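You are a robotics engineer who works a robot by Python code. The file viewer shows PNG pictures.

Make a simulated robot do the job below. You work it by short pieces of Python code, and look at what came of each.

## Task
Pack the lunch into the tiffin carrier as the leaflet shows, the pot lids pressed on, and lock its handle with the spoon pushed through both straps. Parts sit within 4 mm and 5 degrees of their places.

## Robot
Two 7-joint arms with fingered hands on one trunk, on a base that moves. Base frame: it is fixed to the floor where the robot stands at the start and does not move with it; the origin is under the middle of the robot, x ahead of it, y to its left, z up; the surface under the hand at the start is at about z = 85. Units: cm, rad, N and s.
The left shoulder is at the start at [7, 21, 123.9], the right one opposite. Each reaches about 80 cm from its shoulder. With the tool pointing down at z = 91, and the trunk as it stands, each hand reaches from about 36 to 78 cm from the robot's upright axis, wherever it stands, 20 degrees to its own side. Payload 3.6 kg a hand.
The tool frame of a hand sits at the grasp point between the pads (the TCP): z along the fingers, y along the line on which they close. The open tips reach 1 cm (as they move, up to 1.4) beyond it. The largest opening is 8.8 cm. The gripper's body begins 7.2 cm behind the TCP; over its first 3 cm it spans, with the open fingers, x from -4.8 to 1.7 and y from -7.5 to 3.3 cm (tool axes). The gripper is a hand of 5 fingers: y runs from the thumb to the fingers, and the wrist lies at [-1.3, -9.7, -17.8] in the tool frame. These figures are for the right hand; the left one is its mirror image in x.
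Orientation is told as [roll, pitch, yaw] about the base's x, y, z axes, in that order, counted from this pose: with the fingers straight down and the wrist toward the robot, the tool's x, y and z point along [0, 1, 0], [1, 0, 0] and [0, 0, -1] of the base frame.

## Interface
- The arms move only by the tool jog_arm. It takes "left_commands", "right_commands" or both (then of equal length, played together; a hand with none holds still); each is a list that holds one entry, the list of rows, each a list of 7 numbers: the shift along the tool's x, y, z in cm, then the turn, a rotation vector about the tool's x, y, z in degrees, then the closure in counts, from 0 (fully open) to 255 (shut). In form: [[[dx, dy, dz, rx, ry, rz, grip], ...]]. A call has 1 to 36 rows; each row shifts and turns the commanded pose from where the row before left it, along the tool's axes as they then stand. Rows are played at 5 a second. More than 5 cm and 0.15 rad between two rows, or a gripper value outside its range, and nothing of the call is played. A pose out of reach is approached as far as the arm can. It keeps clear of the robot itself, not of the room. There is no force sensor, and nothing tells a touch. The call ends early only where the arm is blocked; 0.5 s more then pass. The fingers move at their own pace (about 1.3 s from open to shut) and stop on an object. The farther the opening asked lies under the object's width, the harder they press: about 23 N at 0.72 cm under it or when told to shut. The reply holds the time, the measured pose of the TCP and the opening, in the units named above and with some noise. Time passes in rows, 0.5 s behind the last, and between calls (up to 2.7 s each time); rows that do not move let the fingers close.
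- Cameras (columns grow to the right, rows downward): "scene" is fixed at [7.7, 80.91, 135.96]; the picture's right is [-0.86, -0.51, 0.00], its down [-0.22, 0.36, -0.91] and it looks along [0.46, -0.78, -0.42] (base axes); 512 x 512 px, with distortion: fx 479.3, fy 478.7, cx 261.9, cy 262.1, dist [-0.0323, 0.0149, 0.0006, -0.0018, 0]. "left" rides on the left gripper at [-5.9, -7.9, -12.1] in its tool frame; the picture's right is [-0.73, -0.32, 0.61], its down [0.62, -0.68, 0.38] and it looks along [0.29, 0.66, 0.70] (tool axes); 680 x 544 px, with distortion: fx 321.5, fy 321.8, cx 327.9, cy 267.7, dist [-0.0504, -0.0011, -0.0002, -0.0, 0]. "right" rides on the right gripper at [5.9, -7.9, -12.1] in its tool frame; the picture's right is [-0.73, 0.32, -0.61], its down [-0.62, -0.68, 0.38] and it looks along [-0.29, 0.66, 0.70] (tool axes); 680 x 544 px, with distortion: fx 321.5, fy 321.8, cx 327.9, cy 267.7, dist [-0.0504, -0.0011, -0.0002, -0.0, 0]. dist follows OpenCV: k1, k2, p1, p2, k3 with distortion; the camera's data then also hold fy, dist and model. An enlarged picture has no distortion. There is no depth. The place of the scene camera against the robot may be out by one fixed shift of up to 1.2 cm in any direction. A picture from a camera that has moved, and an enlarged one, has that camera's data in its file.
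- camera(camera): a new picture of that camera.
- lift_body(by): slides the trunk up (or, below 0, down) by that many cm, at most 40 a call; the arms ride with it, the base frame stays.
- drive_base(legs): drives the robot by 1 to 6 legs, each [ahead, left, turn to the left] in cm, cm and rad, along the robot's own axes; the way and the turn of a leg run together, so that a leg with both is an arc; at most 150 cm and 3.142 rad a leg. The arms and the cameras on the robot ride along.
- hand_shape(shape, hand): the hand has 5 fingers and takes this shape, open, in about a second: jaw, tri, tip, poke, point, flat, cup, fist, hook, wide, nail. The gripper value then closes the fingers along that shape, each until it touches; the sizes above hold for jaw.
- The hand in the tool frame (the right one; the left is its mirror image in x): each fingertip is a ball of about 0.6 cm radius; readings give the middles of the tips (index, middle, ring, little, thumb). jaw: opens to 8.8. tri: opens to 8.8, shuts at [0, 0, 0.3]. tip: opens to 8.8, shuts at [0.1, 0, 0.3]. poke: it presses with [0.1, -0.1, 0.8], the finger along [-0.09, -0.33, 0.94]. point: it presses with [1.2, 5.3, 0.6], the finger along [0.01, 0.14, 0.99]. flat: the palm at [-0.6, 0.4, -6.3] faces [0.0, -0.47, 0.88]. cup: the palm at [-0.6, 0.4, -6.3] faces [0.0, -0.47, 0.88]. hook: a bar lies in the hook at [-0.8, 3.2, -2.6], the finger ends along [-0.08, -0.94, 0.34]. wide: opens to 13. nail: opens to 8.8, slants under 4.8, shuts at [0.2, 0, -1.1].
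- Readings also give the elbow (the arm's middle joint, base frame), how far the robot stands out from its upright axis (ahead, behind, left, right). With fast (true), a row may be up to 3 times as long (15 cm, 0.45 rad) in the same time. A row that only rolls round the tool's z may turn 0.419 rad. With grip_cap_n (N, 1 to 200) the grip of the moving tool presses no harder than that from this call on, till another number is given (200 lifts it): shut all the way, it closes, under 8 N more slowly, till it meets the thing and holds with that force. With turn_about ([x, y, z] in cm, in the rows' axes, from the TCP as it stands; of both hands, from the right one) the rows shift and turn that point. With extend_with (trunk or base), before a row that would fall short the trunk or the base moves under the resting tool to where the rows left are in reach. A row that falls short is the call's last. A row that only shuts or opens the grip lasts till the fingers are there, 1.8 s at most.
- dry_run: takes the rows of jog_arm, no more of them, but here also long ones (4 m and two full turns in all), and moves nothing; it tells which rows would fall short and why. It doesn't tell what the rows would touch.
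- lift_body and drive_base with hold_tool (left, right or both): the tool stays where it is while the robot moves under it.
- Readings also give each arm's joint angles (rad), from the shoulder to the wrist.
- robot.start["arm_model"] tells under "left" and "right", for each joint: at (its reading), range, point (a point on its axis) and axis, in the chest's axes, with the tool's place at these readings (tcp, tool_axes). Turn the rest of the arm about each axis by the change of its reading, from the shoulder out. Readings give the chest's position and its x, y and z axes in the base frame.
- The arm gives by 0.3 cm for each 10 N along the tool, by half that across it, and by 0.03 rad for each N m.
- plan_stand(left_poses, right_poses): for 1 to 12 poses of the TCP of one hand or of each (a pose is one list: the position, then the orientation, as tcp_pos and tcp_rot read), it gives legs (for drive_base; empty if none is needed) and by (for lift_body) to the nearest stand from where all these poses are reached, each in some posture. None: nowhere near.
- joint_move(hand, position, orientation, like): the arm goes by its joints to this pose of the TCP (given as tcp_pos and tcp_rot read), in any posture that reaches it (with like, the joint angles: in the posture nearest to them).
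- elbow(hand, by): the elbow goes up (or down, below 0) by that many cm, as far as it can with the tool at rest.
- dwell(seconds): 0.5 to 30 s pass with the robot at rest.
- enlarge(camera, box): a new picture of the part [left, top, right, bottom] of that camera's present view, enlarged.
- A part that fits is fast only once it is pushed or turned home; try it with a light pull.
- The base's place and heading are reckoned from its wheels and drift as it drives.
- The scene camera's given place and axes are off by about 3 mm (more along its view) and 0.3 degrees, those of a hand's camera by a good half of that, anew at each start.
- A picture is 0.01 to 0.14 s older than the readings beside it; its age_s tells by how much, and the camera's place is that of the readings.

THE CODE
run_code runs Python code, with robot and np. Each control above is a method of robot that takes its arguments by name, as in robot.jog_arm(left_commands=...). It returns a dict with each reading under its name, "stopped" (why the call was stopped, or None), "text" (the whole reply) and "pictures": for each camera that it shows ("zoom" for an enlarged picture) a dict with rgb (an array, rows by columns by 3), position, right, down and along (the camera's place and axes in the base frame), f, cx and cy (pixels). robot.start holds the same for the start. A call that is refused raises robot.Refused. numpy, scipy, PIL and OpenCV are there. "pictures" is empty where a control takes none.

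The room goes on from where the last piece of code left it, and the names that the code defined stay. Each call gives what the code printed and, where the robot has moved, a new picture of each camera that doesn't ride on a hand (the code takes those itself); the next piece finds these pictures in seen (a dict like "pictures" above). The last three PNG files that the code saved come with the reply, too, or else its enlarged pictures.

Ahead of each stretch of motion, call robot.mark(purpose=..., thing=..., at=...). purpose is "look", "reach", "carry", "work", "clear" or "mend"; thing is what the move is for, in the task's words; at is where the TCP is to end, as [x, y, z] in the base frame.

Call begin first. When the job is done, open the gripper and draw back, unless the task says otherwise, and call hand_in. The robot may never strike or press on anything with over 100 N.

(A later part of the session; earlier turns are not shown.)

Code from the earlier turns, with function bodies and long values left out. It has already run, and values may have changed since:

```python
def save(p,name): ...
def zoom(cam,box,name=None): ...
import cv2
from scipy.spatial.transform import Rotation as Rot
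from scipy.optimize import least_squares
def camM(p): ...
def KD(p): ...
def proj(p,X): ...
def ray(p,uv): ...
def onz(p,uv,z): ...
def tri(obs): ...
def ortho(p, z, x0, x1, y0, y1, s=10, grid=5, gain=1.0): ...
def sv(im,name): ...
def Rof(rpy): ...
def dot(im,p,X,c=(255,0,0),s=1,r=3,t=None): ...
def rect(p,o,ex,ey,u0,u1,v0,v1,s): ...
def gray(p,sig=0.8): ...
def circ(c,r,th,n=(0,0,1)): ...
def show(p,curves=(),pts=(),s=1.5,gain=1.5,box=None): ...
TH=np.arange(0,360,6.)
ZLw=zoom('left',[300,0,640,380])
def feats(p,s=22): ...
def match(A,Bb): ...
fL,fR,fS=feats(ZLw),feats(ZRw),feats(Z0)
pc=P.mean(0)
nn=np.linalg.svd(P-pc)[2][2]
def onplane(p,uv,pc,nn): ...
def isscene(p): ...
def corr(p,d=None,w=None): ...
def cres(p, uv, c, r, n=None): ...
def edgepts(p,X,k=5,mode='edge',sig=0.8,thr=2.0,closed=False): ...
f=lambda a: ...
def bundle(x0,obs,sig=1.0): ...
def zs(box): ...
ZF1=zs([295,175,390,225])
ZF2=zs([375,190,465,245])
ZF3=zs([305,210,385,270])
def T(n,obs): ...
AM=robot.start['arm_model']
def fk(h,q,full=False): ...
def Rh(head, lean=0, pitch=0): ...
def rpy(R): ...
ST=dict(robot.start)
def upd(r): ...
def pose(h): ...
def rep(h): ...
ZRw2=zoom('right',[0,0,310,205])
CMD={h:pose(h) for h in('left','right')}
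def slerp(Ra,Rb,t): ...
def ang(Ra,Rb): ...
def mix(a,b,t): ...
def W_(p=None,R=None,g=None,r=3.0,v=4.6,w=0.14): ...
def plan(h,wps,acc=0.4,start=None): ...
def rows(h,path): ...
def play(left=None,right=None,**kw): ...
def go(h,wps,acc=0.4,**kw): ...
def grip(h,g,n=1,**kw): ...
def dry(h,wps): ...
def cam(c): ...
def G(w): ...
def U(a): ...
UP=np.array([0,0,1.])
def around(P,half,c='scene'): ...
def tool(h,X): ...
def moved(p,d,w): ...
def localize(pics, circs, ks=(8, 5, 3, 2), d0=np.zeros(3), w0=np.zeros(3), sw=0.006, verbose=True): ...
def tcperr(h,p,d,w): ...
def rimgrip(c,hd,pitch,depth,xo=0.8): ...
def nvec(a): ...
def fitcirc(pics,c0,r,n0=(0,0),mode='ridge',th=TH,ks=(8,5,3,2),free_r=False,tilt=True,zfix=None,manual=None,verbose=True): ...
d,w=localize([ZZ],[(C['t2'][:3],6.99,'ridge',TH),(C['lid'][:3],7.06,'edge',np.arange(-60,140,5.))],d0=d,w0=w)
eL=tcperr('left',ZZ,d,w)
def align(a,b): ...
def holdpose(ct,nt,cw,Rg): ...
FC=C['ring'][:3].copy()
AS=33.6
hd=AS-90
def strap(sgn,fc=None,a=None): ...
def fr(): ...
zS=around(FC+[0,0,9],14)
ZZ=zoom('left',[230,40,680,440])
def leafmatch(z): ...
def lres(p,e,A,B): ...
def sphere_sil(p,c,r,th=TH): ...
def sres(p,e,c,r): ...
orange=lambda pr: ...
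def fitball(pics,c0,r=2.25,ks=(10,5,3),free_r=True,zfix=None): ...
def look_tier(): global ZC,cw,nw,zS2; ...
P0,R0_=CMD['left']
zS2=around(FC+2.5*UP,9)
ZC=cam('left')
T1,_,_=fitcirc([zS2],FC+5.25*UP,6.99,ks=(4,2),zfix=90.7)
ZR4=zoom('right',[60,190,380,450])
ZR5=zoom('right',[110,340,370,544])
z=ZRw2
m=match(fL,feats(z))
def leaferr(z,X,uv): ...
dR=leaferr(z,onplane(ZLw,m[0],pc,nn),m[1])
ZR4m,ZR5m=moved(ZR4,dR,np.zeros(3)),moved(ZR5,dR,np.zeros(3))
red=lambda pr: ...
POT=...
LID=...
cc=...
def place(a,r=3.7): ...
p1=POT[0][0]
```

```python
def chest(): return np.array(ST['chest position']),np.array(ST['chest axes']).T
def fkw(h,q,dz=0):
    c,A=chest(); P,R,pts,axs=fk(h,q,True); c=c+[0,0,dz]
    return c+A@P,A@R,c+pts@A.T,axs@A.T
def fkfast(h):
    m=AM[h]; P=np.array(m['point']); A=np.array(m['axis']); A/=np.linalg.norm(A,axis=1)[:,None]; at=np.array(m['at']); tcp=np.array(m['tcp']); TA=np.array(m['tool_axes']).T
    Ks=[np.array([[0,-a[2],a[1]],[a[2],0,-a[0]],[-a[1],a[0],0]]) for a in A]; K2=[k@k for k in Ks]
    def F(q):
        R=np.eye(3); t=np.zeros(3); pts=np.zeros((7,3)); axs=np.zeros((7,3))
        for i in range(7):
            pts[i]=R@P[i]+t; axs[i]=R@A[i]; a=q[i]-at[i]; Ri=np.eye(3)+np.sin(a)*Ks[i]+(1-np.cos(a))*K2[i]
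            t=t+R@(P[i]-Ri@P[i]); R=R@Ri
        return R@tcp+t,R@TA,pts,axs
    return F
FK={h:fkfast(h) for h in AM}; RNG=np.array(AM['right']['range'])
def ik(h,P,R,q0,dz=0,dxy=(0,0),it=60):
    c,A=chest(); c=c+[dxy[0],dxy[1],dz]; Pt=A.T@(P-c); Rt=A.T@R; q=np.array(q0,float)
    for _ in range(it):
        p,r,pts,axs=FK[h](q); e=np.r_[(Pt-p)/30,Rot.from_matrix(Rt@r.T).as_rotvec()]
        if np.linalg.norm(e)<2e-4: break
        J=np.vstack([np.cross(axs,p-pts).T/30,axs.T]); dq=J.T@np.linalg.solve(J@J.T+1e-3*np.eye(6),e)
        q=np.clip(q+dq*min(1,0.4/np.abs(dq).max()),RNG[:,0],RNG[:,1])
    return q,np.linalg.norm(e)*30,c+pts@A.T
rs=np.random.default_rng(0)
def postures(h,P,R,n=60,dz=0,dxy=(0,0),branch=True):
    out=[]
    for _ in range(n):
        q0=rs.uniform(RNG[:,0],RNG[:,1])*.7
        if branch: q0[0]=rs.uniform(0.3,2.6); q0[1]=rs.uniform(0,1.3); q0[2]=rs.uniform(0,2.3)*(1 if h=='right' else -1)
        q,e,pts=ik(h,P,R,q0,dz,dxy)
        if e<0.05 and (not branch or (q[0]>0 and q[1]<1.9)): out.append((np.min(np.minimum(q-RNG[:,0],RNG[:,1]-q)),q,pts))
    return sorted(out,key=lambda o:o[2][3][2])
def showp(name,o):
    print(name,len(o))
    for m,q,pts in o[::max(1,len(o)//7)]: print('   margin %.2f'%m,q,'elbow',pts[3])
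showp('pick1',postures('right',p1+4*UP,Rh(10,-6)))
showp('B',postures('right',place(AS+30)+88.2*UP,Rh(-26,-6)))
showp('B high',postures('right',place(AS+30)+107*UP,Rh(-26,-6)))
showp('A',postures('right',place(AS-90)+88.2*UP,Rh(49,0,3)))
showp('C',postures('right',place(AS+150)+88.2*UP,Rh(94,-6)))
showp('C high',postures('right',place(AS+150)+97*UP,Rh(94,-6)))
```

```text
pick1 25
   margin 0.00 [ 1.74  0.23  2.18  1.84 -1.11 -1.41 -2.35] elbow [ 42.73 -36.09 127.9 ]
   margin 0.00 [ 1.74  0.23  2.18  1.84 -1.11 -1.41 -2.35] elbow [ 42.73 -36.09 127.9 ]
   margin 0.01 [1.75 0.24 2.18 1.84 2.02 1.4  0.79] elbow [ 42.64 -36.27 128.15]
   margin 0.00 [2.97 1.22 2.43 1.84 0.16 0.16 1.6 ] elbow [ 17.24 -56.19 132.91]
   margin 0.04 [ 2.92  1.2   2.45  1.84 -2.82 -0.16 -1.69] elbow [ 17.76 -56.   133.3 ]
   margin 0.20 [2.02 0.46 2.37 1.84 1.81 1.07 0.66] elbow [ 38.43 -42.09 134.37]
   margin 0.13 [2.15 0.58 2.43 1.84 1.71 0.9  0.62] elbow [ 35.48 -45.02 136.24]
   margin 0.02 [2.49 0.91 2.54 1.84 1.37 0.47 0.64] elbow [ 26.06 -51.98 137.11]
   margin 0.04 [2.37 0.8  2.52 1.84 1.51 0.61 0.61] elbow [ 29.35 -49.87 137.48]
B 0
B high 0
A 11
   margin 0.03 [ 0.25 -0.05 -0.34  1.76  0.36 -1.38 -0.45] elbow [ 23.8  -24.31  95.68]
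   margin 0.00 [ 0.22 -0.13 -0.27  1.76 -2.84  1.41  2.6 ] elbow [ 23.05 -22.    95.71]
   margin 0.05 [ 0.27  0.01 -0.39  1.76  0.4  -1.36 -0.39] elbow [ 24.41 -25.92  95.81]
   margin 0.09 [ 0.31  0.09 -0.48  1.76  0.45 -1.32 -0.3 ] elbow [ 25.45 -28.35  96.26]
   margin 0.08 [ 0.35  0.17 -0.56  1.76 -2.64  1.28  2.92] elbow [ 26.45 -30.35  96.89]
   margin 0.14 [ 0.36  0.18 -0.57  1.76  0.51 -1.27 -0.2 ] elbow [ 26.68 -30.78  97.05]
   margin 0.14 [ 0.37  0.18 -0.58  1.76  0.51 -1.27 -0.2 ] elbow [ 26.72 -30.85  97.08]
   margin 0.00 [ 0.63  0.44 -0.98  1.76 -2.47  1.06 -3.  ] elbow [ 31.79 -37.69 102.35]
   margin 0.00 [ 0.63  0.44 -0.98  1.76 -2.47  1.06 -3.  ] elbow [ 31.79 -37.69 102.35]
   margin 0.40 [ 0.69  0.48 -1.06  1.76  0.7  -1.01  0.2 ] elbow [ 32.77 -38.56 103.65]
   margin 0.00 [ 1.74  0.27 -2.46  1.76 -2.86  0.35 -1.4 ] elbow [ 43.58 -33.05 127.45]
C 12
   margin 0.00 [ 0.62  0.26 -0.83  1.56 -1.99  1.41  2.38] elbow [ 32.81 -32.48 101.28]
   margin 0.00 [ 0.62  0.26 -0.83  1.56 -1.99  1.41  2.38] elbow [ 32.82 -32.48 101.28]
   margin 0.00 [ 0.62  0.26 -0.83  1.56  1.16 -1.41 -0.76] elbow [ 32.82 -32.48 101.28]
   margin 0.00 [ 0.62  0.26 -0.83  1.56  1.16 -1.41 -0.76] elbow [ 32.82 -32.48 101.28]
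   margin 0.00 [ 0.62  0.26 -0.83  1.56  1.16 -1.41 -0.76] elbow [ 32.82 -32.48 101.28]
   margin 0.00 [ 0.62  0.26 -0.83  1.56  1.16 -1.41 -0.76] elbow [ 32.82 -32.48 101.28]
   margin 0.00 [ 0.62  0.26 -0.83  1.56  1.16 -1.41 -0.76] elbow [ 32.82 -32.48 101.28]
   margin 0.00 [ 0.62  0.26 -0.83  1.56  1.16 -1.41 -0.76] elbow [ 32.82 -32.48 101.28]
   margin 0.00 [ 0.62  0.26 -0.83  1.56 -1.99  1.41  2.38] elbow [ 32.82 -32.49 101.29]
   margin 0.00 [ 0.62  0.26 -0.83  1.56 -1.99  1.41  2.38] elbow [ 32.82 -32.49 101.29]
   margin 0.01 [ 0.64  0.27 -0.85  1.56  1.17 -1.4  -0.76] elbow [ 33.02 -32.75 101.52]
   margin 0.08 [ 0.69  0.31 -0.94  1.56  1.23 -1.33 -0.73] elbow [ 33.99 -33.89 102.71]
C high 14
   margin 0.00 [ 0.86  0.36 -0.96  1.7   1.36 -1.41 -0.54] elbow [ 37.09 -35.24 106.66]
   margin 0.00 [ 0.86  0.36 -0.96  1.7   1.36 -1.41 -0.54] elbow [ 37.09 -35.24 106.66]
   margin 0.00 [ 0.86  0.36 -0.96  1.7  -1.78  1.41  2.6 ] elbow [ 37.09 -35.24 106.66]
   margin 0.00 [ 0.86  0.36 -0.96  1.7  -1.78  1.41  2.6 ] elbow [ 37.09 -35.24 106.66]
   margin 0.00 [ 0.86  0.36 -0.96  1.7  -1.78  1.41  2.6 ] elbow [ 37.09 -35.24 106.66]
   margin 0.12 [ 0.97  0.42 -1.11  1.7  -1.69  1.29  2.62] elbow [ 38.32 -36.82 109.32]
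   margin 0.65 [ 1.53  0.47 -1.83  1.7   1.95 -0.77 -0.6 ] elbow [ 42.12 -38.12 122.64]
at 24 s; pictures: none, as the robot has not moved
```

```python
def postures(h,P,R,n=50,dz=0,dxy=(0,0)):
    out=[]
    for _ in range(n):
        q0=np.array([rs.uniform(0.3,2.5),rs.uniform(0,1.4),rs.uniform(-2.4,-0.4),1.6,rs.uniform(-2,2),rs.uniform(-1.2,0),rs.uniform(-2,2)])
        q,e,pts=ik(h,P,R,q0,dz,dxy)
        if e<0.05 and q[0]>0 and q[2]<0 and q[5]<0.3: out.append((np.min(np.minimum(q-RNG[:,0],RNG[:,1]-q)),q,pts))
    out=sorted(out,key=lambda o:o[2][3][2]); o2=[]
    for o in out:
        if not o2 or np.linalg.norm(o[2][3]-o2[-1][2][3])>2.5: o2.append(o)
    return o2
showp('pick1',postures('right',p1+4*UP,Rh(10,-6)))
showp('B',postures('right',place(AS+30)+88.2*UP,Rh(-26,-6)))
showp('B high',postures('right',place(AS+30)+107*UP,Rh(-26,-6)))
showp('A',postures('right',place(AS-90)+88.2*UP,Rh(49,0,3)))
showp('C',postures('right',place(AS+150)+88.2*UP,Rh(94,-6)))
showp('C high',postures('right',place(AS+150)+97*UP,Rh(94,-6)))
```

```text
pick1 5
   margin 0.30 [ 1.86  1.84 -2.26  1.84  1.66 -0.58 -0.26] elbow [  8.38 -56.91 121.18]
   margin 0.56 [ 1.52  1.79 -2.01  1.84  1.76 -0.48 -0.29] elbow [  9.52 -57.27 123.65]
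   margin 0.68 [ 1.09  1.76 -1.66  1.84  1.87 -0.39 -0.34] elbow [ 10.77 -57.4  125.81]
   margin 0.68 [ 0.58  1.77 -1.24  1.84  2.06 -0.29 -0.47] elbow [ 12.43 -57.33 128.14]
   margin 0.14 [ 0.    1.86 -0.81  1.84  2.73 -0.17 -1.02] elbow [ 15.54 -56.71 131.49]
B 1
   margin 0.00 [ 1.43 -0.   -2.03  1.56  0.81 -1.41  2.31] elbow [ 43.74 -24.08 119.07]
B high 3
   margin 0.00 [ 1.97  0.03 -1.97  1.75  1.3  -1.41  2.24] elbow [ 42.31 -25.02 135.56]
   margin 0.11 [ 2.07 -0.01 -2.06  1.75  1.39 -1.3   2.27] elbow [ 41.12 -23.7  138.05]
   margin 0.00 [ 2.52 -0.4  -2.5   1.75  1.92 -0.69  2.21] elbow [ 31.54 -13.12 145.62]
A 12
   margin 0.03 [ 0.25 -0.06 -0.33  1.76  0.36 -1.39 -0.46] elbow [ 23.74 -24.14  95.67]
   margin 0.06 [ 0.28  0.03 -0.42  1.76  0.41 -1.35 -0.37] elbow [ 24.68 -26.61  95.9 ]
   margin 0.19 [ 0.42  0.25 -0.66  1.76  0.56 -1.22 -0.12] elbow [ 27.86 -32.78  98.02]
   margin 0.26 [ 0.5   0.34 -0.79  1.76  0.61 -1.16 -0.01] elbow [ 29.48 -35.1   99.62]
   margin 0.36 [ 0.63  0.44 -0.98  1.76  0.68 -1.05  0.14] elbow [ 31.84 -37.74 102.41]
   margin 0.51 [ 0.85  0.54 -1.28  1.76  0.74 -0.91  0.35] elbow [ 35.06 -40.04 107.04]
   margin 0.59 [ 0.99  0.56 -1.45  1.76  0.76 -0.82  0.47] elbow [ 36.7  -40.62 109.77]
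   margin 0.66 [ 1.1   0.57 -1.59  1.76  0.76 -0.76  0.57] elbow [ 37.96 -40.73 112.07]
   margin 0.73 [ 1.21  0.56 -1.74  1.76  0.76 -0.68  0.68] elbow [ 39.22 -40.5  114.58]
   margin 0.45 [ 1.5   0.46 -2.12  1.76  0.66 -0.5   1.07] elbow [ 41.98 -38.13 121.26]
   margin 0.30 [ 1.61  0.39 -2.27  1.76  0.55 -0.43  1.3 ] elbow [ 42.8 -36.4 123.9]
   margin 0.17 [ 1.7   0.31 -2.4   1.76  0.39 -0.37  1.57] elbow [ 43.38 -34.3  126.29]
C 8
   margin 0.00 [ 0.62  0.26 -0.83  1.56  1.16 -1.41 -0.76] elbow [ 32.82 -32.48 101.28]
   margin 0.19 [ 0.79  0.37 -1.09  1.56  1.33 -1.22 -0.69] elbow [ 35.51 -35.38 104.82]
   margin 0.30 [ 0.89  0.41 -1.23  1.56  1.43 -1.12 -0.67] elbow [ 36.9  -36.41 107.  ]
   margin 0.45 [ 1.05  0.44 -1.46  1.56  1.57 -0.96 -0.66] elbow [ 38.84 -37.24 110.5 ]
   margin 0.58 [ 1.19  0.44 -1.65  1.56  1.71 -0.83 -0.67] elbow [ 40.35 -37.29 113.69]
   margin 0.71 [ 1.32  0.42 -1.84  1.56  1.86 -0.7  -0.71] elbow [ 41.62 -36.75 116.8 ]
   margin 0.58 [ 1.42  0.39 -1.98  1.56  2.01 -0.61 -0.77] elbow [ 42.46 -35.93 119.19]
   margin 0.39 [ 1.55  0.32 -2.17  1.56  2.28 -0.48 -0.92] elbow [ 43.38 -34.17 122.49]
C high 8
   margin 0.00 [ 0.86  0.36 -0.96  1.7   1.36 -1.41 -0.54] elbow [ 37.09 -35.24 106.66]
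   margin 0.09 [ 0.94  0.4  -1.07  1.7   1.43 -1.32 -0.53] elbow [ 38.04 -36.49 108.68]
   margin 0.25 [ 1.09  0.46 -1.27  1.7   1.56 -1.17 -0.51] elbow [ 39.44 -37.93 112.22]
   margin 0.36 [ 1.21  0.49 -1.43  1.7   1.65 -1.05 -0.52] elbow [ 40.37 -38.53 115.08]
   margin 0.47 [ 1.33  0.49 -1.58  1.7   1.76 -0.94 -0.54] elbow [ 41.15 -38.7  117.96]
   margin 0.57 [ 1.44  0.49 -1.72  1.7   1.86 -0.85 -0.57] elbow [ 41.72 -38.52 120.51]
   margin 0.67 [ 1.55  0.46 -1.86  1.7   1.98 -0.75 -0.61] elbow [ 42.21 -37.98 123.2 ]
   margin 0.58 [ 1.64  0.43 -1.99  1.7   2.11 -0.66 -0.68] elbow [ 42.53 -37.16 125.64]
at 24 s; pictures: none, as the robot has not moved
```

```python
def segd(a,b,X):
    t=np.clip((X-a)@(b-a)/((b-a)@(b-a)),0,1); return np.linalg.norm(X-(a+t[:,None]*(b-a)),axis=1).min()
SP=np.vstack([strap(1),strap(-1)])
for dz in (0,7,14):
  for h in (-26,-12):
    for l in (-6,-15):
      o=postures('right',place(AS+30)+88.2*UP,Rh(h,l),n=30,dz=dz)
      print(dz,h,l,[('m%.2f'%m,'ez%.0f'%pts[3][2],'d%.1f'%segd(pts[3],pts[5],SP)) for m,q,pts in o][:7])
```

```text
0 -26 -6 [('m0.00', 'ez119', 'd4.3')]
0 -26 -15 [('m0.00', 'ez97', 'd6.1'), ('m0.00', 'ez97', 'd6.1'), ('m0.00', 'ez116', 'd3.4'), ('m0.08', 'ez119', 'd3.7')]
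0 -12 -6 [('m0.00', 'ez97', 'd5.5'), ('m0.00', 'ez114', 'd2.8'), ('m0.13', 'ez128', 'd5.0')]
0 -12 -15 [('m0.00', 'ez97', 'd3.5'), ('m0.01', 'ez107', 'd2.5'), ('m0.09', 'ez112', 'd2.4'), ('m0.14', 'ez115', 'd2.4'), ('m0.20', 'ez118', 'd2.5')]
7 -26 -6 [('m0.00', 'ez104', 'd6.8'), ('m0.00', 'ez105', 'd7.6'), ('m0.00', 'ez118', 'd4.4'), ('m0.09', 'ez121', 'd5.1')]
7 -26 -15 [('m0.14', 'ez103', 'd5.9'), ('m0.13', 'ez103', 'd6.1'), ('m0.00', 'ez104', 'd6.1'), ('m0.01', 'ez105', 'd5.1'), ('m0.02', 'ez114', 'd3.9'), ('m0.08', 'ez117', 'd3.9')]
7 -12 -6 [('m0.11', 'ez103', 'd5.1'), ('m0.07', 'ez104', 'd4.8'), ('m0.01', 'ez104', 'd5.6'), ('m0.04', 'ez104', 'd4.6'), ('m0.00', 'ez104', 'd5.6'), ('m0.04', 'ez104', 'd4.5'), ('m0.01', 'ez107', 'd3.9')]
7 -12 -15 [('m0.25', 'ez102', 'd3.5'), ('m0.17', 'ez103', 'd3.5'), ('m0.18', 'ez103', 'd3.4'), ('m0.00', 'ez104', 'd3.5'), ('m0.15', 'ez106', 'd3.2'), ('m0.15', 'ez107', 'd3.0'), ('m0.16', 'ez109', 'd2.9')]
14 -26 -6 [('m0.17', 'ez111', 'd7.0'), ('m0.14', 'ez112', 'd6.5'), ('m0.01', 'ez112', 'd7.6'), ('m0.13', 'ez112', 'd6.4'), ('m0.09', 'ez113', 'd5.9'), ('m0.08', 'ez115', 'd5.6'), ('m0.10', 'ez118', 'd5.4')]
14 -26 -15 [('m0.23', 'ez110', 'd5.9'), ('m0.07', 'ez111', 'd6.1'), ('m0.23', 'ez111', 'd5.5'), ('m0.00', 'ez111', 'd6.1'), ('m0.21', 'ez112', 'd5.2'), ('m0.19', 'ez113', 'd5.0'), ('m0.18', 'ez116', 'd4.7')]
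14 -12 -6 [('m0.17', 'ez110', 'd5.5'), ('m0.29', 'ez111', 'd5.1'), ('m0.08', 'ez111', 'd5.6'), ('m0.28', 'ez111', 'd5.0'), ('m0.00', 'ez111', 'd5.7'), ('m0.24', 'ez112', 'd4.6'), ('m0.22', 'ez114', 'd4.4')]
14 -12 -15 [('m0.28', 'ez110', 'd3.5'), ('m0.18', 'ez110', 'd3.5'), ('m0.39', 'ez110', 'd3.4'), ('m0.08', 'ez110', 'd3.5'), ('m0.39', 'ez111', 'd3.4'), ('m0.00', 'ez111', 'd3.5'), ('m0.37', 'ez111', 'd3.3')]
at 24 s; pictures: none, as the robot has not moved
```

```python
def seg(a,b,ra,rb,n=4): return [np.r_[np.array(a)+(np.array(b)-np.array(a))*t,ra+(rb-ra)*t] for t in np.linspace(0,1,n)]
def chain(m,t,L,bend):
    # planar 3-link chain from m to t with equal flexion; bend=+1 bows to +y
    m=np.array(m,float); t=np.array(t,float); D=np.linalg.norm(t-m); u=(t-m)/D; v=np.array([0,1.,0])*bend; v-=u*(u@v); v/=np.linalg.norm(v)
    for ph in np.radians(np.arange(0,100,1.)):
        z=L[0]+L[1]*np.exp(-1j*ph)+L[2]*np.exp(-2j*ph)
        if abs(z)<=D: break
    k=D/z; a=L[0]*k; b=a+L[1]*np.exp(-1j*ph)*k
    return m+u*a.real+v*a.imag, m+u*b.real+v*b.imag
def handmodel(w,shape='tri',h='right'):
    S={}; y=w/2+0.6
    ax=np.array([0,0.6,0.8]); wr=np.array([-1.3,-9.7,-17.8]); e2=np.array([0,0.8,-0.6])
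    S['flange']=[np.r_[wr+ax*s+2.6*(np.cos(a)*np.array([1,0,0])+np.sin(a)*e2),0.9] for s in (3.5,5,6.5,7.9) for a in np.radians(np.arange(0,360,22.5))]
    S['wrist']=[np.r_[wr,4.3]]
    S['palm']=sum([seg([x*.75-.3,-3.6,-10.2],[x,1.3,-7.0+max(0,-x-2)*.5],1.3,0.95,6) for x in (0.8,-0.6,-2.1,-3.55)],[])+seg([-0.3,-4.2,-9.1],[-2.8,-4.2,-9.1],1.5,1.5,3)
    tip=[0,-y,0.2]; a,b=chain([0.2,-3,-7.7],tip,(3.8,2.95,1.85),-1)
    S['thumb']=seg([0.2,-3,-7.2],a-[0,0,1],1.35,1.2,3)+seg(a,b,0.92,0.75,4)+seg(b,tip,0.72,0.63,3)
    F={'index':([0.9,2.0,-6.6],(4.1,2.15,1.25)),'middle':([-0.6,2.2,-6.9],(4.3,2.3,1.35)),'ring':([-2.1,1.9,-6.6],(4.1,2.15,1.3)),'little':([-3.5,1.3,-6.2],(3.4,1.7,1.2))}
    tips={'jaw':{'index':[0.5,y,0.25],'middle':[-0.9,y,0.3],'ring':[-2.3,y,0],'little':[-3.6,y+.2,-1.1]},'tri':{'index':[0.7,y,0.25],'middle':[-0.7,y,0.3]},'tip':{'index':[0.15,y,0.25]}}[shape]
    for n,(m,L) in F.items():
        if n in tips: t=tips[n]; a,b=chain(m,t,L,1)
        else:
            a=np.array(m)+[0,0,L[0]*.93]; b=a+[0.05,-L[1],-0.1]; t=b+[0.1,-0.45,-1.15]
        S[n]=seg(m,a,0.8,0.68,5)+seg(a,b,0.66,0.64,3)+seg(b,t,0.62,0.6,3)
    c=np.array([5.9,-7.9,-12.1]); v=np.array([-0.29,0.66,0.70])
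    S['cam']=seg(c-1.2*v,c-2.6*v,1.5,1.5,3)+seg(c-2.6*v,wr+ax*4.5+[3,0,0],0.9,0.9,4)
    for n in S:
        S[n]=np.array(S[n])
        if h=='left': S[n][:,0]*=-1
    return S
def drawmodel(p,h,w,shape,e=np.zeros(3),s=2):
    im=show(p,s=s); P,R=pose(h)
    for n,A in handmodel(w,shape,h).items():
        for a in A:
            X=P+e+R@a[:3]; u=(proj(p,X)+.5)*s; r=a[3]*p['f']/((X-p['position'])@camM(p)[2])*s
            cv2.circle(im,(int(u[0]),int(u[1])),int(r),(255,80,0),1)
    return im
z=around(tool('right',[0,-3,-8]),15); sv(drawmodel(z,'right',8.8,'tri',np.array([-0.2,-0.2,-0.1])),'a.png')
z=around(tool('left',[0,-3,-8]),15); sv(drawmodel(z,'left',2.1,'jaw',eL),'b.png')
c=ZZ['position']; M=camM(ZZ); print(proj(zS,c),proj(zS,c-3.5*robot.camera(camera='left')['pictures']['left']['along']))
```

```text
[465.53 351.08] [536.12 314.05]
at 24 s; pictures: a.png, b.png
```

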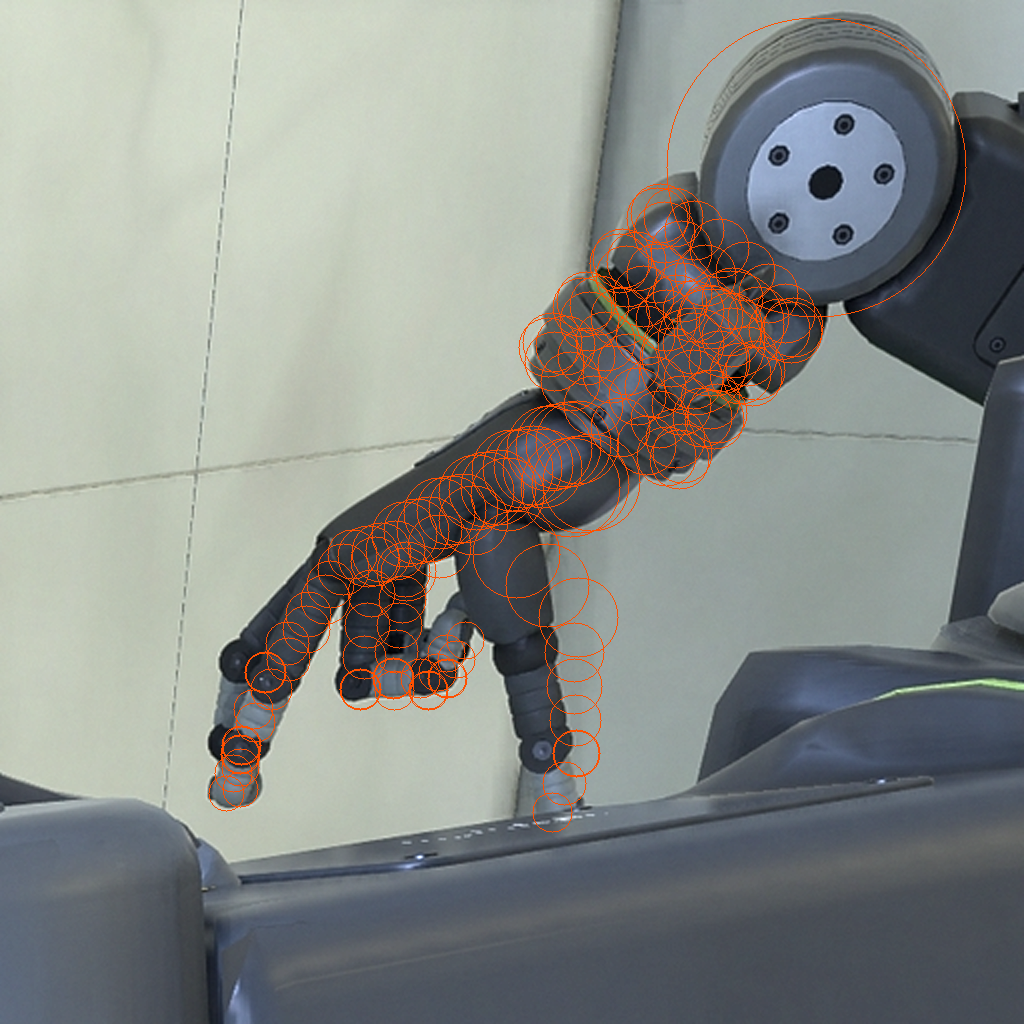

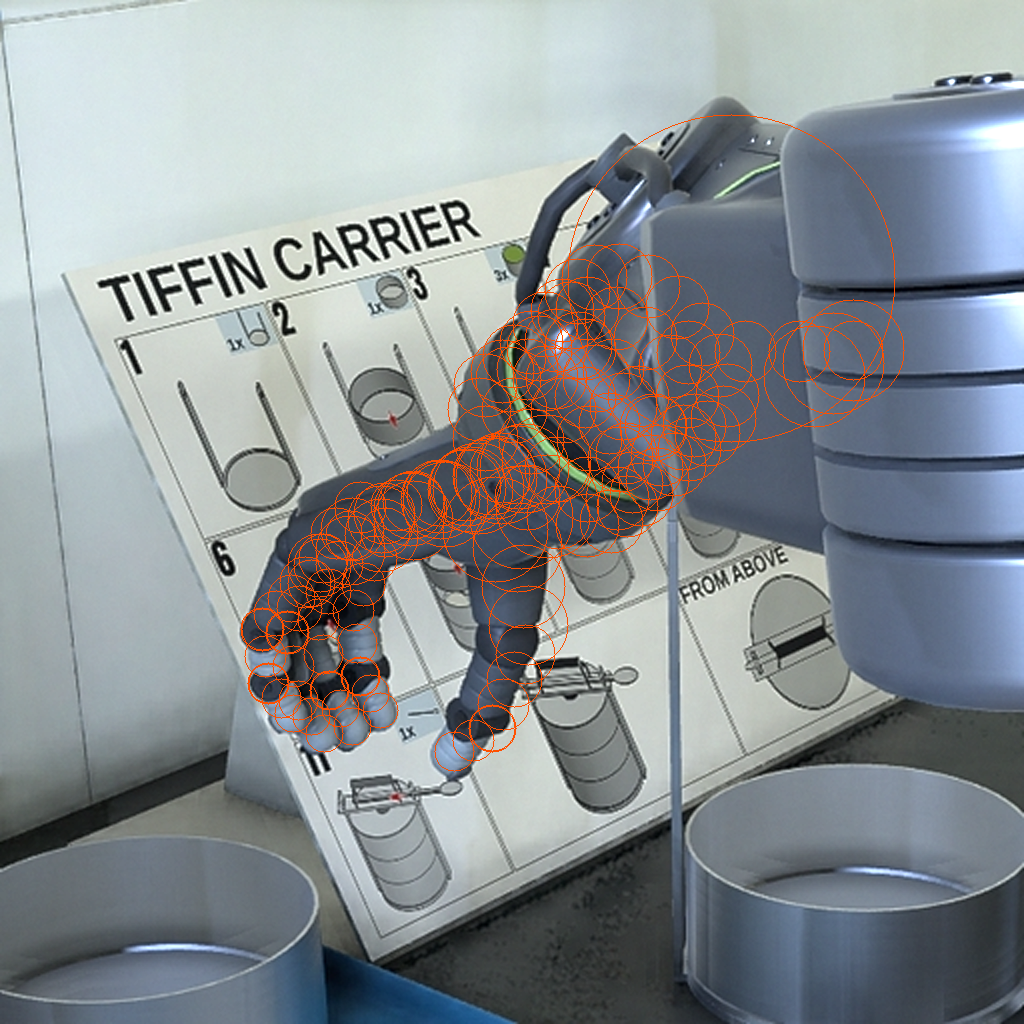

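```python
import inspect
_hm=handmodel
def handmodel(w,shape='tri',h='right',_c={}):
    k=(round(w,1),shape,h)
    if k not in _c:
        S=_hm(k[0],shape,h); y=k[0]/2+0.6; sg=1 if h=='right' else -1
        tip=np.array([0,-y,0.2]); a,b=chain([0.2,-3,-7.7],tip,(3.6,2.85,1.8),-1)
        T_=np.array(seg([0.2,-3,-7.2],a-[0,0,1],1.35,1.2,3)+seg(a,b,0.92,0.75,4)+seg(b,tip,0.75,0.65,3)); T_[:,0]*=sg; S['thumb']=T_; _c[k]=S
    return _c[k]
def dstrap(X):
    u=U(AS); v=U(AS+90); a=np.abs((X-FC)@u); b=np.abs((X-FC)@v)
    return np.linalg.norm(np.c_[np.maximum(np.abs(a-7.5)-0.2,0),np.maximum(b-1.15,0),np.maximum(X[:,2]-105.9,0)],axis=1)
def dwall(X,c):
    r=np.linalg.norm((X-c)[:,:2],axis=1); return np.hypot(np.maximum(np.abs(r-6.99)-0.07,0),np.maximum(X[:,2]-c[2],0))
def dcyl(X,c,r): return np.hypot(np.maximum(np.linalg.norm((X-c)[:,:2],axis=1)-r,0),np.maximum(X[:,2]-c[2],0))
def clear(P,R,w,rim,nb=(),shape='tri',h='right',pr=True):
    o={'strap':(9,''),'wall':(9,''),'nb':(9,'')}
    for n,A in handmodel(w,shape,h).items():
        X=P+A[:,:3]@R.T
        for k,dd in [('strap',dstrap(X)),('wall',dwall(X,rim))]+[('nb',dcyl(X,c,r)) for c,r in nb]:
            m=(dd-A[:,3]).min()
            if m<o[k][0]: o[k]=(round(float(m),2),n)
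    return o
def tcp_at(X,R,t=(0,0,0.27)): return np.array(X,float)-R@np.array(t)
ANG={'A':AS-90,'B':AS+30,'C':AS+150}
for n,opts in (('A',[(45,0,3),(49,0,3),(53,0,3),(49,5,3),(49,-8,0),(55,0,0)]),('B',[(146,20,0),(140,20,0),(146,25,0),(150,25,0),(140,14,0)]),('C',[(94,-6,0),(94,-12,0),(100,-6,0),(88,-12,0)])):
    for o in opts:
        R=Rh(*o)
        print(n,o,'pot',clear(tcp_at(place(ANG[n])+87.9*UP,R),R,5.9,T1,[(place(ANG[k])+88.7*UP,2.6) for k in ANG if k!=n]))
        print('        lid',clear(tcp_at(place(ANG[n])+89.0*UP,R),R,6.4,T1,[(place(ANG[k])+89.6*UP,2.92) for k in ANG if k!=n]))
showp('B',postures('right',place(AS+30)+88.2*UP,Rh(146,20)))
showp('B high',postures('right',place(AS+30)+97*UP,Rh(146,20)))
```

```text
A (45, 0, 3) pot {'strap': (0.74, 'cam'), 'wall': (-0.1, 'little'), 'nb': (0.91, 'index')}
        lid {'strap': (0.74, 'cam'), 'wall': (-0.17, 'thumb'), 'nb': (0.59, 'index')}
A (49, 0, 3) pot {'strap': (1.24, 'cam'), 'wall': (-0.28, 'thumb'), 'nb': (0.65, 'index')}
        lid {'strap': (1.24, 'cam'), 'wall': (-0.35, 'thumb'), 'nb': (0.32, 'index')}
A (53, 0, 3) pot {'strap': (1.62, 'cam'), 'wall': (-0.44, 'thumb'), 'nb': (0.41, 'index')}
        lid {'strap': (1.62, 'cam'), 'wall': (-0.52, 'thumb'), 'nb': (0.07, 'index')}
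A (49, 5, 3) pot {'strap': (0.88, 'cam'), 'wall': (-0.16, 'thumb'), 'nb': (0.55, 'index')}
        lid {'strap': (0.88, 'cam'), 'wall': (-0.28, 'thumb'), 'nb': (0.24, 'index')}
A (49, -8, 0) pot {'strap': (0.37, 'cam'), 'wall': (-0.38, 'thumb'), 'nb': (0.73, 'index')}
        lid {'strap': (0.37, 'cam'), 'wall': (-0.41, 'thumb'), 'nb': (0.37, 'index')}
A (55, 0, 0) pot {'strap': (1.08, 'cam'), 'wall': (-0.41, 'thumb'), 'nb': (0.22, 'index')}
        lid {'strap': (1.08, 'cam'), 'wall': (-0.51, 'thumb'), 'nb': (-0.11, 'index')}
B (146, 20, 0) pot {'strap': (1.59, 'little'), 'wall': (0.1, 'middle'), 'nb': (1.28, 'thumb')}
        lid {'strap': (1.59, 'little'), 'wall': (-0.03, 'middle'), 'nb': (1.11, 'thumb')}
B (140, 20, 0) pot {'strap': (1.46, 'little'), 'wall': (-0.15, 'middle'), 'nb': (0.88, 'thumb')}
        lid {'strap': (1.46, 'little'), 'wall': (-0.29, 'middle'), 'nb': (0.72, 'thumb')}
B (146, 25, 0) pot {'strap': (1.84, 'little'), 'wall': (0.17, 'middle'), 'nb': (1.13, 'thumb')}
        lid {'strap': (1.84, 'little'), 'wall': (0.04, 'middle'), 'nb': (0.96, 'thumb')}
B (150, 25, 0) pot {'strap': (1.81, 'thumb'), 'wall': (0.36, 'middle'), 'nb': (1.26, 'index')}
        lid {'strap': (1.73, 'thumb'), 'wall': (0.23, 'middle'), 'nb': (1.13, 'index')}
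B (140, 14, 0) pot {'strap': (1.06, 'palm'), 'wall': (-0.23, 'middle'), 'nb': (1.06, 'thumb')}
        lid {'strap': (1.06, 'palm'), 'wall': (-0.37, 'middle'), 'nb': (0.82, 'thumb')}
C (94, -6, 0) pot {'strap': (1.22, 'flange'), 'wall': (0.31, 'index'), 'nb': (1.44, 'little')}
        lid {'strap': (1.22, 'flange'), 'wall': (0.21, 'index'), 'nb': (1.39, 'middle')}
C (94, -12, 0) pot {'strap': (1.76, 'thumb'), 'wall': (0.4, 'index'), 'nb': (1.03, 'little')}
        lid {'strap': (1.7, 'thumb'), 'wall': (0.3, 'index'), 'nb': (1.23, 'little')}
C (100, -6, 0) pot {'strap': (1.74, 'flange'), 'wall': (0.05, 'index'), 'nb': (1.44, 'little')}
        lid {'strap': (1.74, 'flange'), 'wall': (-0.06, 'index'), 'nb': (1.5, 'thumb')}
C (88, -12, 0) pot {'strap': (1.34, 'thumb'), 'wall': (0.49, 'thumb'), 'nb': (1.03, 'little')}
        lid {'strap': (1.29, 'thumb'), 'wall': (0.33, 'thumb'), 'nb': (0.85, 'middle')}
B 4
   margin 0.00 [ 0.91  0.14 -1.07  1.11  1.53 -1.41 -1.92] elbow [ 38.77 -28.43 107.02]
   margin 0.15 [ 1.05  0.19 -1.32  1.11  1.76 -1.27 -1.93] elbow [ 40.45 -29.73 109.9 ]
   margin 0.30 [ 1.21  0.2  -1.61  1.11  2.04 -1.11 -1.99] elbow [ 42.12 -30.14 113.6 ]
   margin 0.39 [ 1.31  0.19 -1.8   1.11  2.24 -1.02 -2.05] elbow [ 42.99 -29.78 116.05]
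B high 5
   margin 0.00 [ 1.11  0.22 -1.17  1.29  1.72 -1.41 -1.74] elbow [ 41.35 -30.94 112.02]
   margin 0.10 [ 1.2   0.25 -1.33  1.29  1.86 -1.31 -1.76] elbow [ 42.19 -31.74 114.41]
   margin 0.22 [ 1.32  0.27 -1.53  1.29  2.04 -1.2  -1.81] elbow [ 43.01 -32.16 117.4 ]
   margin 0.32 [ 1.44  0.26 -1.72  1.29  2.22 -1.09 -1.88] elbow [ 43.62 -32.   120.39]
   margin 0.40 [ 1.55  0.24 -1.89  1.29  2.4  -1.01 -1.97] elbow [ 43.98 -31.37 123.07]
at 24 s; pictures: none, as the robot has not moved
```

```python
best=[]
for h in (37,41,45):
  for l in (0,4,8):
    for pt in (3,5,7):
      for rr,tt in ((3.55,0),(3.55,0.2),(3.55,-0.2)):
        R=Rh(h,l,pt); X=place(ANG['A'],rr)+tt*U(AS)
        a=clear(tcp_at(X+87.9*UP,R),R,5.8,T1,[(place(ANG[k])+88.7*UP,2.6) for k in 'BC']); b=clear(tcp_at(X+89.0*UP,R),R,6.3,T1,[(place(ANG[k])+89.6*UP,2.92) for k in 'BC'])
        best.append((min(a['wall'][0]*2+.5,b['wall'][0]*2+.5,a['strap'][0],b['strap'][0],b['nb'][0]*2),h,l,pt,rr,tt,a,b))
for b in sorted(best,key=lambda b:-b[0])[:8]: print(b)
Rp=Rh(55,22); Pp=tcp_at(p1+7.5*UP,Rp)
o=postures('right',Pp,Rp,n=80); showp('hover',o)
q0=np.array(ST['right_joint angles']); q1=max(o,key=lambda x:x[0])[1]
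for t in np.linspace(0,1,9):
    P,R,pts,_=fkw('right',q0+(q1-q0)*t); print(P,pts[3],pts[5])
```

```text
(0.66, 45, 4, 5, 3.55, 0.2, {'strap': (0.66, 'cam'), 'wall': (0.16, 'little'), 'nb': (0.72, 'index')}, {'strap': (0.66, 'cam'), 'wall': (0.12, 'thumb'), 'nb': (0.43, 'index')})
(0.6, 45, 4, 7, 3.55, 0.2, {'strap': (0.87, 'flange'), 'wall': (0.05, 'thumb'), 'nb': (0.73, 'index')}, {'strap': (0.87, 'flange'), 'wall': (0.08, 'thumb'), 'nb': (0.46, 'index')})
(0.46, 45, 4, 3, 3.55, 0, {'strap': (0.46, 'cam'), 'wall': (0.13, 'thumb'), 'nb': (0.7, 'index')}, {'strap': (0.46, 'cam'), 'wall': (0.03, 'thumb'), 'nb': (0.38, 'index')})
(0.46, 45, 4, 5, 3.55, 0, {'strap': (0.75, 'cam'), 'wall': (0.05, 'thumb'), 'nb': (0.7, 'index')}, {'strap': (0.75, 'cam'), 'wall': (-0.02, 'thumb'), 'nb': (0.4, 'index')})
(0.41, 45, 4, 3, 3.55, 0.2, {'strap': (0.41, 'cam'), 'wall': (0.14, 'little'), 'nb': (0.73, 'index')}, {'strap': (0.41, 'cam'), 'wall': (0.17, 'thumb'), 'nb': (0.41, 'index')})
(0.34, 41, 4, 7, 3.55, 0, {'strap': (0.34, 'flange'), 'wall': (0.09, 'thumb'), 'nb': (0.96, 'index')}, {'strap': (0.34, 'flange'), 'wall': (0.12, 'thumb'), 'nb': (0.69, 'index')})
(0.34, 41, 4, 7, 3.55, 0.2, {'strap': (0.34, 'flange'), 'wall': (0.13, 'little'), 'nb': (0.98, 'index')}, {'strap': (0.34, 'flange'), 'wall': (0.26, 'thumb'), 'nb': (0.72, 'index')})
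(0.34, 41, 4, 7, 3.55, -0.2, {'strap': (0.34, 'flange'), 'wall': (-0.06, 'thumb'), 'nb': (0.95, 'index')}, {'strap': (0.34, 'flange'), 'wall': (-0.04, 'thumb'), 'nb': (0.67, 'index')})
hover 7
   margin 0.15 [ 2.52  2.2  -2.42  1.91  1.53 -1.12 -1.25] elbow [  5.72 -52.67 109.96]
   margin 0.17 [ 2.41  2.13 -2.4   1.91  1.59 -1.02 -1.25] elbow [  5.36 -53.8  112.39]
   margin 0.23 [ 2.23  2.04 -2.34  1.91  1.69 -0.89 -1.26] elbow [  5.29 -55.04 115.69]
   margin 0.33 [ 2.01  1.96 -2.23  1.91  1.79 -0.77 -1.29] elbow [  5.67 -55.97 118.94]
   margin 0.52 [ 1.72  1.9  -2.05  1.91  1.91 -0.65 -1.35] elbow [  6.49 -56.63 122.24]
   margin 0.60 [ 1.22  1.85 -1.68  1.91  2.13 -0.5  -1.47] elbow [  8.14 -57.02 126.32]
   margin 0.49 [ 0.79  1.85 -1.36  1.91  2.37 -0.41 -1.65] elbow [  9.82 -56.97 129.24]
[ 43.69 -50.34 116.84] [  8.41 -56.95 121.46] [ 34.   -51.63 134.63]
[ 46.7  -45.66 113.71] [ 11.61 -57.24 120.75] [ 37.91 -50.13 131.45]
[ 48.71 -41.81 111.25] [ 14.28 -57.36 121.27] [ 41.03 -48.26 128.89]
[ 49.84 -39.65 109.01] [ 15.98 -57.39 122.66] [ 43.06 -47.03 126.66]
[ 50.28 -39.61 106.82] [ 16.49 -57.41 124.46] [ 43.9  -47.15 124.55]
[ 50.09 -41.65 104.64] [ 15.73 -57.43 126.18] [ 43.46 -48.85 122.42]
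[ 49.13 -45.27 102.38] [ 13.86 -57.43 127.32] [ 41.66 -51.82 120.08]
[ 47.21 -49.55  99.75] [ 11.17 -57.33 127.46] [ 38.49 -55.27 117.17]
[ 44.35 -53.3   96.26] [  8.14 -57.02 126.32] [ 34.3  -58.1  113.23]
at 24 s; pictures: none, as the robot has not moved
```

```python
robot.mark(purpose='reach',thing='first chutney pot',at=list(p1-0.5*UP))
r=upd(robot.joint_move(hand='right',position=[float(x) for x in Pp],orientation=[float(x) for x in rpy(Rp)],like=[1.6,1.88,-1.97,1.91,1.96,-0.6,-1.37]))
CMD['right']=(Pp.copy(),Rp.copy()); rep('right'); print(pose('right')[0]-Pp)
ZZ=around(p1,7,'right'); zS=around(p1+5*UP,9)
c1,_,_=fitcirc([ZZ],p1,2.53,tilt=False,ks=(20,10,5,3)); 
sv(show(ZZ,[circ(c1,2.53,TH),tool('right',ST['right_fingertips'])]),'a.png'); sv(show(zS,[circ(p1,2.53,TH),tool('right',ST['right_fingertips'])]),'b.png')
R2=cam('right'); sv(show(R2,[tool('right',ST['right_fingertips'])]),'c.png')
```

```text
right pos [ 44.32 -53.22  96.35] rpy [-21.77   0.29  55.  ] w 8.64 q [ 1.41  1.87 -1.8   1.93  2.01 -0.58 -1.38] elb [  7.1  -57.02 124.4 ] t 28.9
[-0.03  0.08  0.09]
circle [ 44.31 -53.15  88.88] tilt deg [-0. -0.] r 2.530 n [60] med 0.23
at 29 s; pictures: scene, a.png, b.png, c.png
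```

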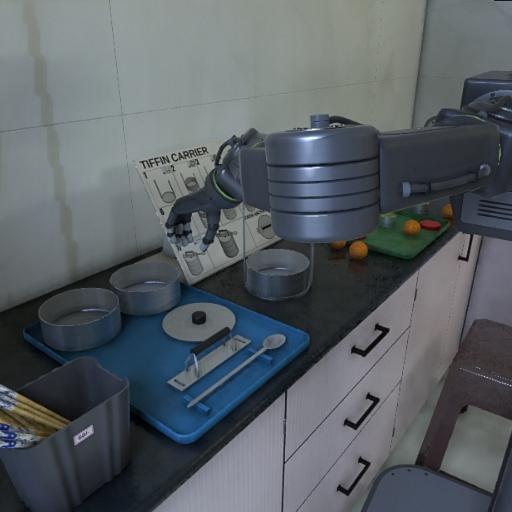

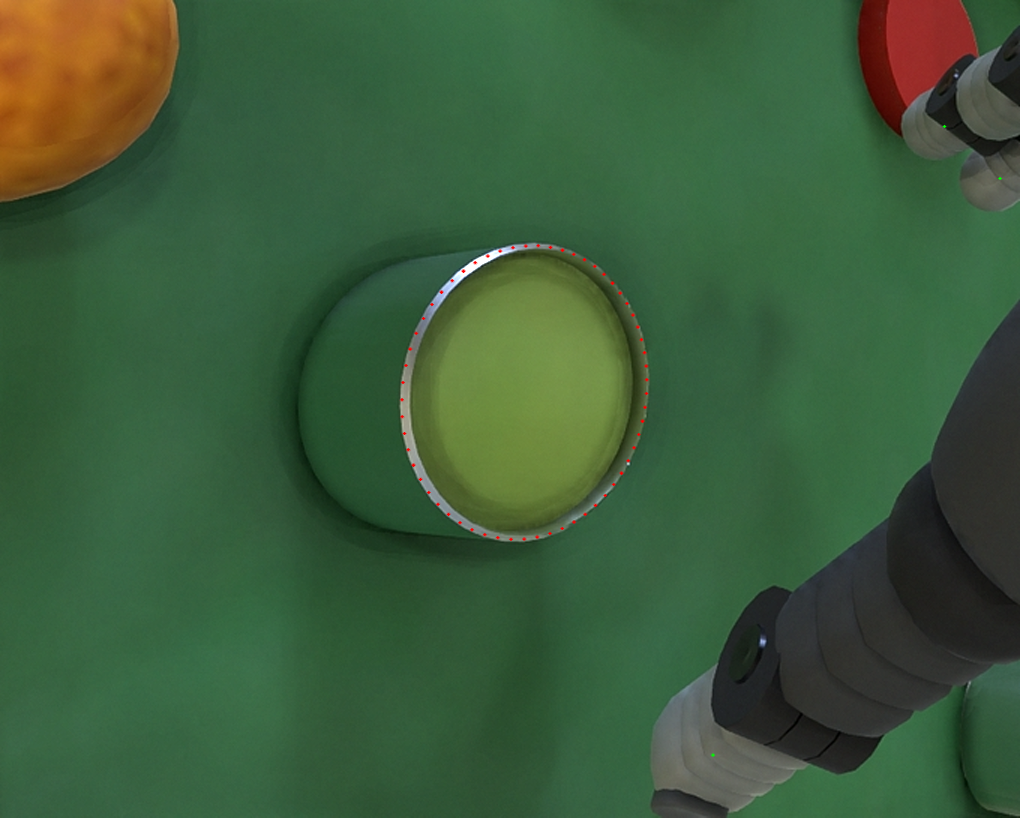

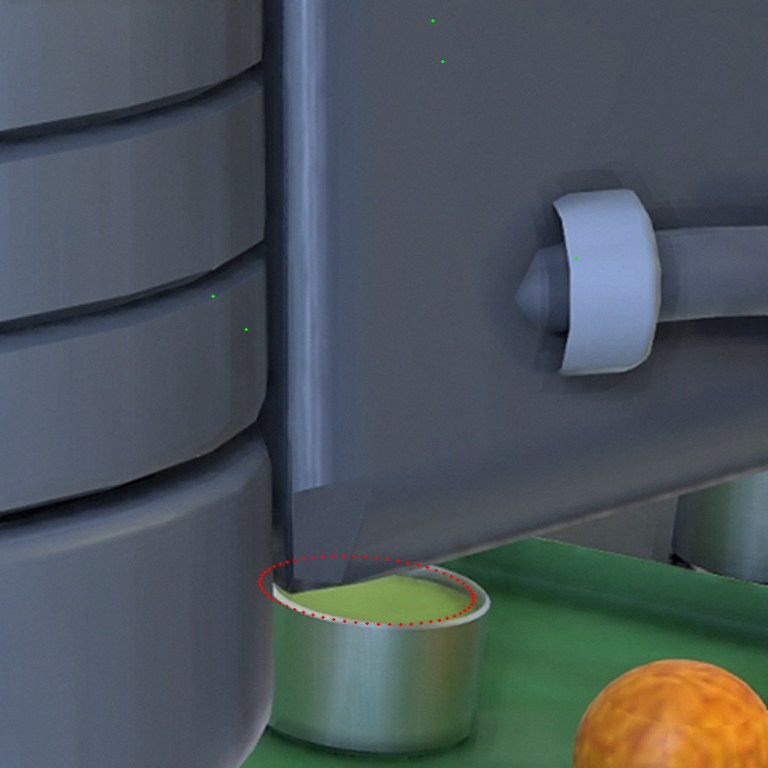

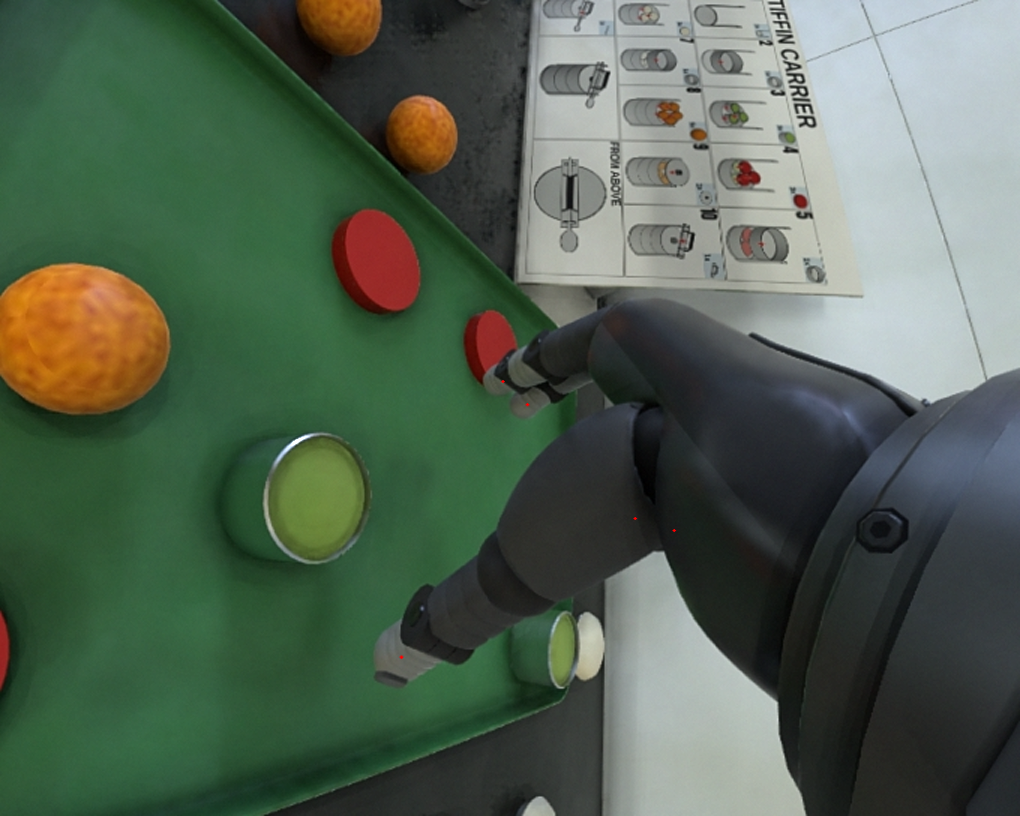

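```python
print(ST['chest position'],ST['left_tcp_pos'])
CAMOFF={'right':(0.10,0.0),'left':(0.1,0.0)}
def hc(p,h='right'):
    return moved(p,CAMOFF[h][0]*np.array(p['right'])+CAMOFF[h][1]*np.array(p['down']),np.zeros(3))
c1,_,_=fitcirc([hc(ZZ)],c1,2.55,tilt=False,ks=(5,3))
Pg=tcp_at(c1-0.85*UP,Rp)
go('right',[W_(Pg+2.5*UP,g=G(7.0),v=3,r=1),W_(Pg,v=1.5)])
grip('right',255,grip_cap_n=12); print(ST['right_fingertips'])
ZZ=hc(around(tool('right',[0,0,0]),6,'right')); c2,n2,_=fitcirc([ZZ],c1,2.55,ks=(10,5,3))
sv(show(ZZ,[circ(c2,2.55,TH,n2),tool('right',ST['right_fingertips'])]),'a.png')
P,R=pose('right'); print(R.T@(c2-P),R.T@n2)
```

```text
[6.85, -5.88, 123.9] [56.17, 21.98, 104.01]
circle [ 44.46 -53.15  88.84] tilt deg [ 0. -0.] r 2.550 n [60] med 0.21
right 5 rows; meas [ 44.51 -53.09  88.15] err [ 0.13 -0.   -0.09] rot err [-0.1   0.35  0.  ] w 7.13 t 31.0
right 1 rows; meas [ 44.47 -53.09  88.17] err [ 0.09 -0.   -0.07] rot err [-0.07  0.4   0.06] w 4.46 t 33.0
[[0.56, 2.55, 0.29], [-0.67, 2.55, 0.32], [-2.12, -0.56, -5.02], [-2.96, -0.71, -5.49], [0.0, -3.25, 0.33]]
circle [ 43.43 -53.57  89.7 ] tilt deg [-12.7    4.38] r 2.550 n [19] med 0.55
[-0.03 -1.   -1.63] [-0.16 -0.07 -0.99]
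at 33 s; pictures: scene, a.png
```

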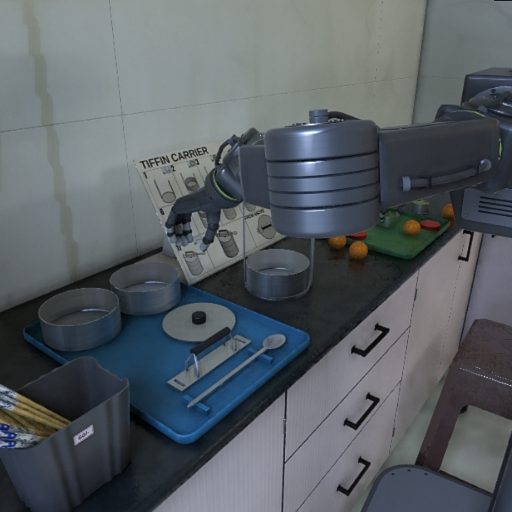

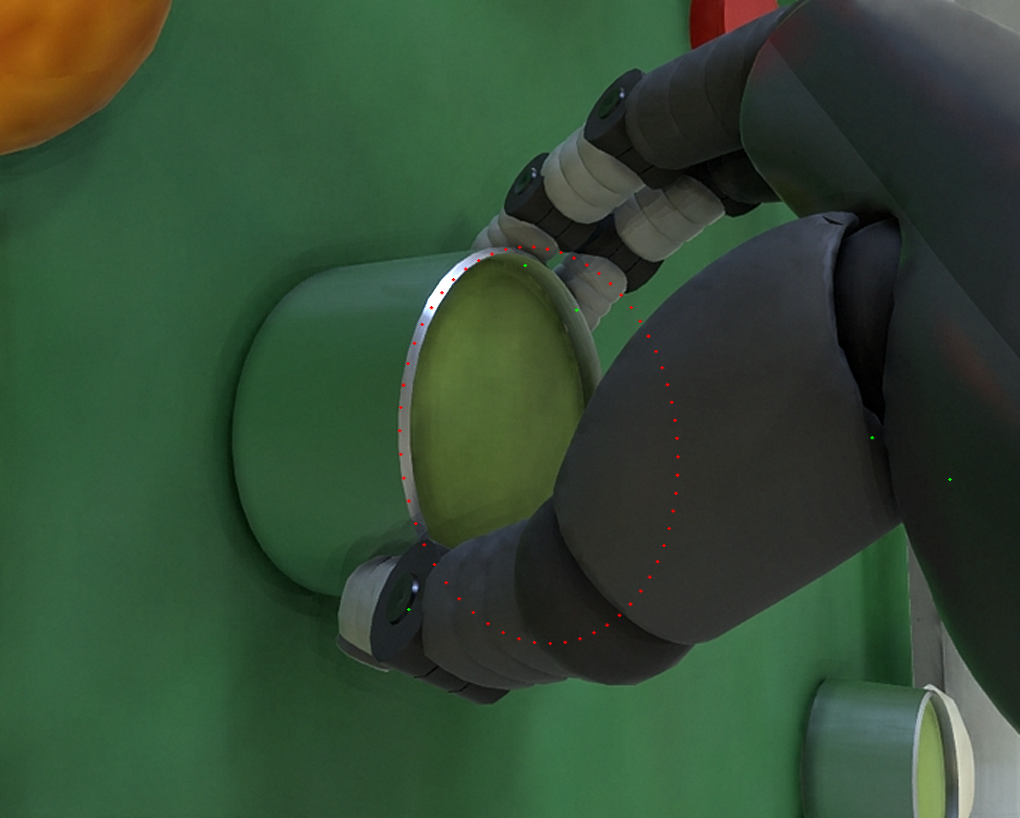

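```python
top=f([(500,250),(470,262),(440,295),(415,350),(405,420),(410,490),(422,530),(545,262),(580,315),(597,365)]); bot=f([(233,430),(240,365),(270,305),(310,275),(245,510),(275,565),(320,593)])
for r_ in (2.45,2.5,2.55):
    s=least_squares(lambda x:np.r_[cres(ZZ,top,x[:3],r_,nvec(x[4:])),cres(ZZ,bot,x[:3]-x[3]*nvec(x[4:]),r_+.06,nvec(x[4:])),x[4:]/0.02],np.r_[c1,3.3,0,0]); print(r_,s.x,np.abs(s.fun).mean(),R.T@(s.x[:3]-P))
zS=around(p1,5); 
print(cam('scene')['position'])
sv(show(zS,[circ(p1,2.55,TH),tool('right',ST['right_fingertips'])]),'b.png')
```

```text
2.45 [ 43.81 -53.4   88.83   3.01   0.02  -0.01] 0.709368655173094 [ 0.1  -0.64 -0.75]
2.5 [ 44.05 -53.39  88.66   3.08   0.02  -0.01] 0.7114390498875928 [-0.02 -0.49 -0.52]
2.55 [ 44.29 -53.39  88.49   3.14   0.02  -0.01] 0.7134296692145353 [-0.14 -0.35 -0.29]
[  7.16  82.13 135.34]
at 33 s; pictures: b.png
```

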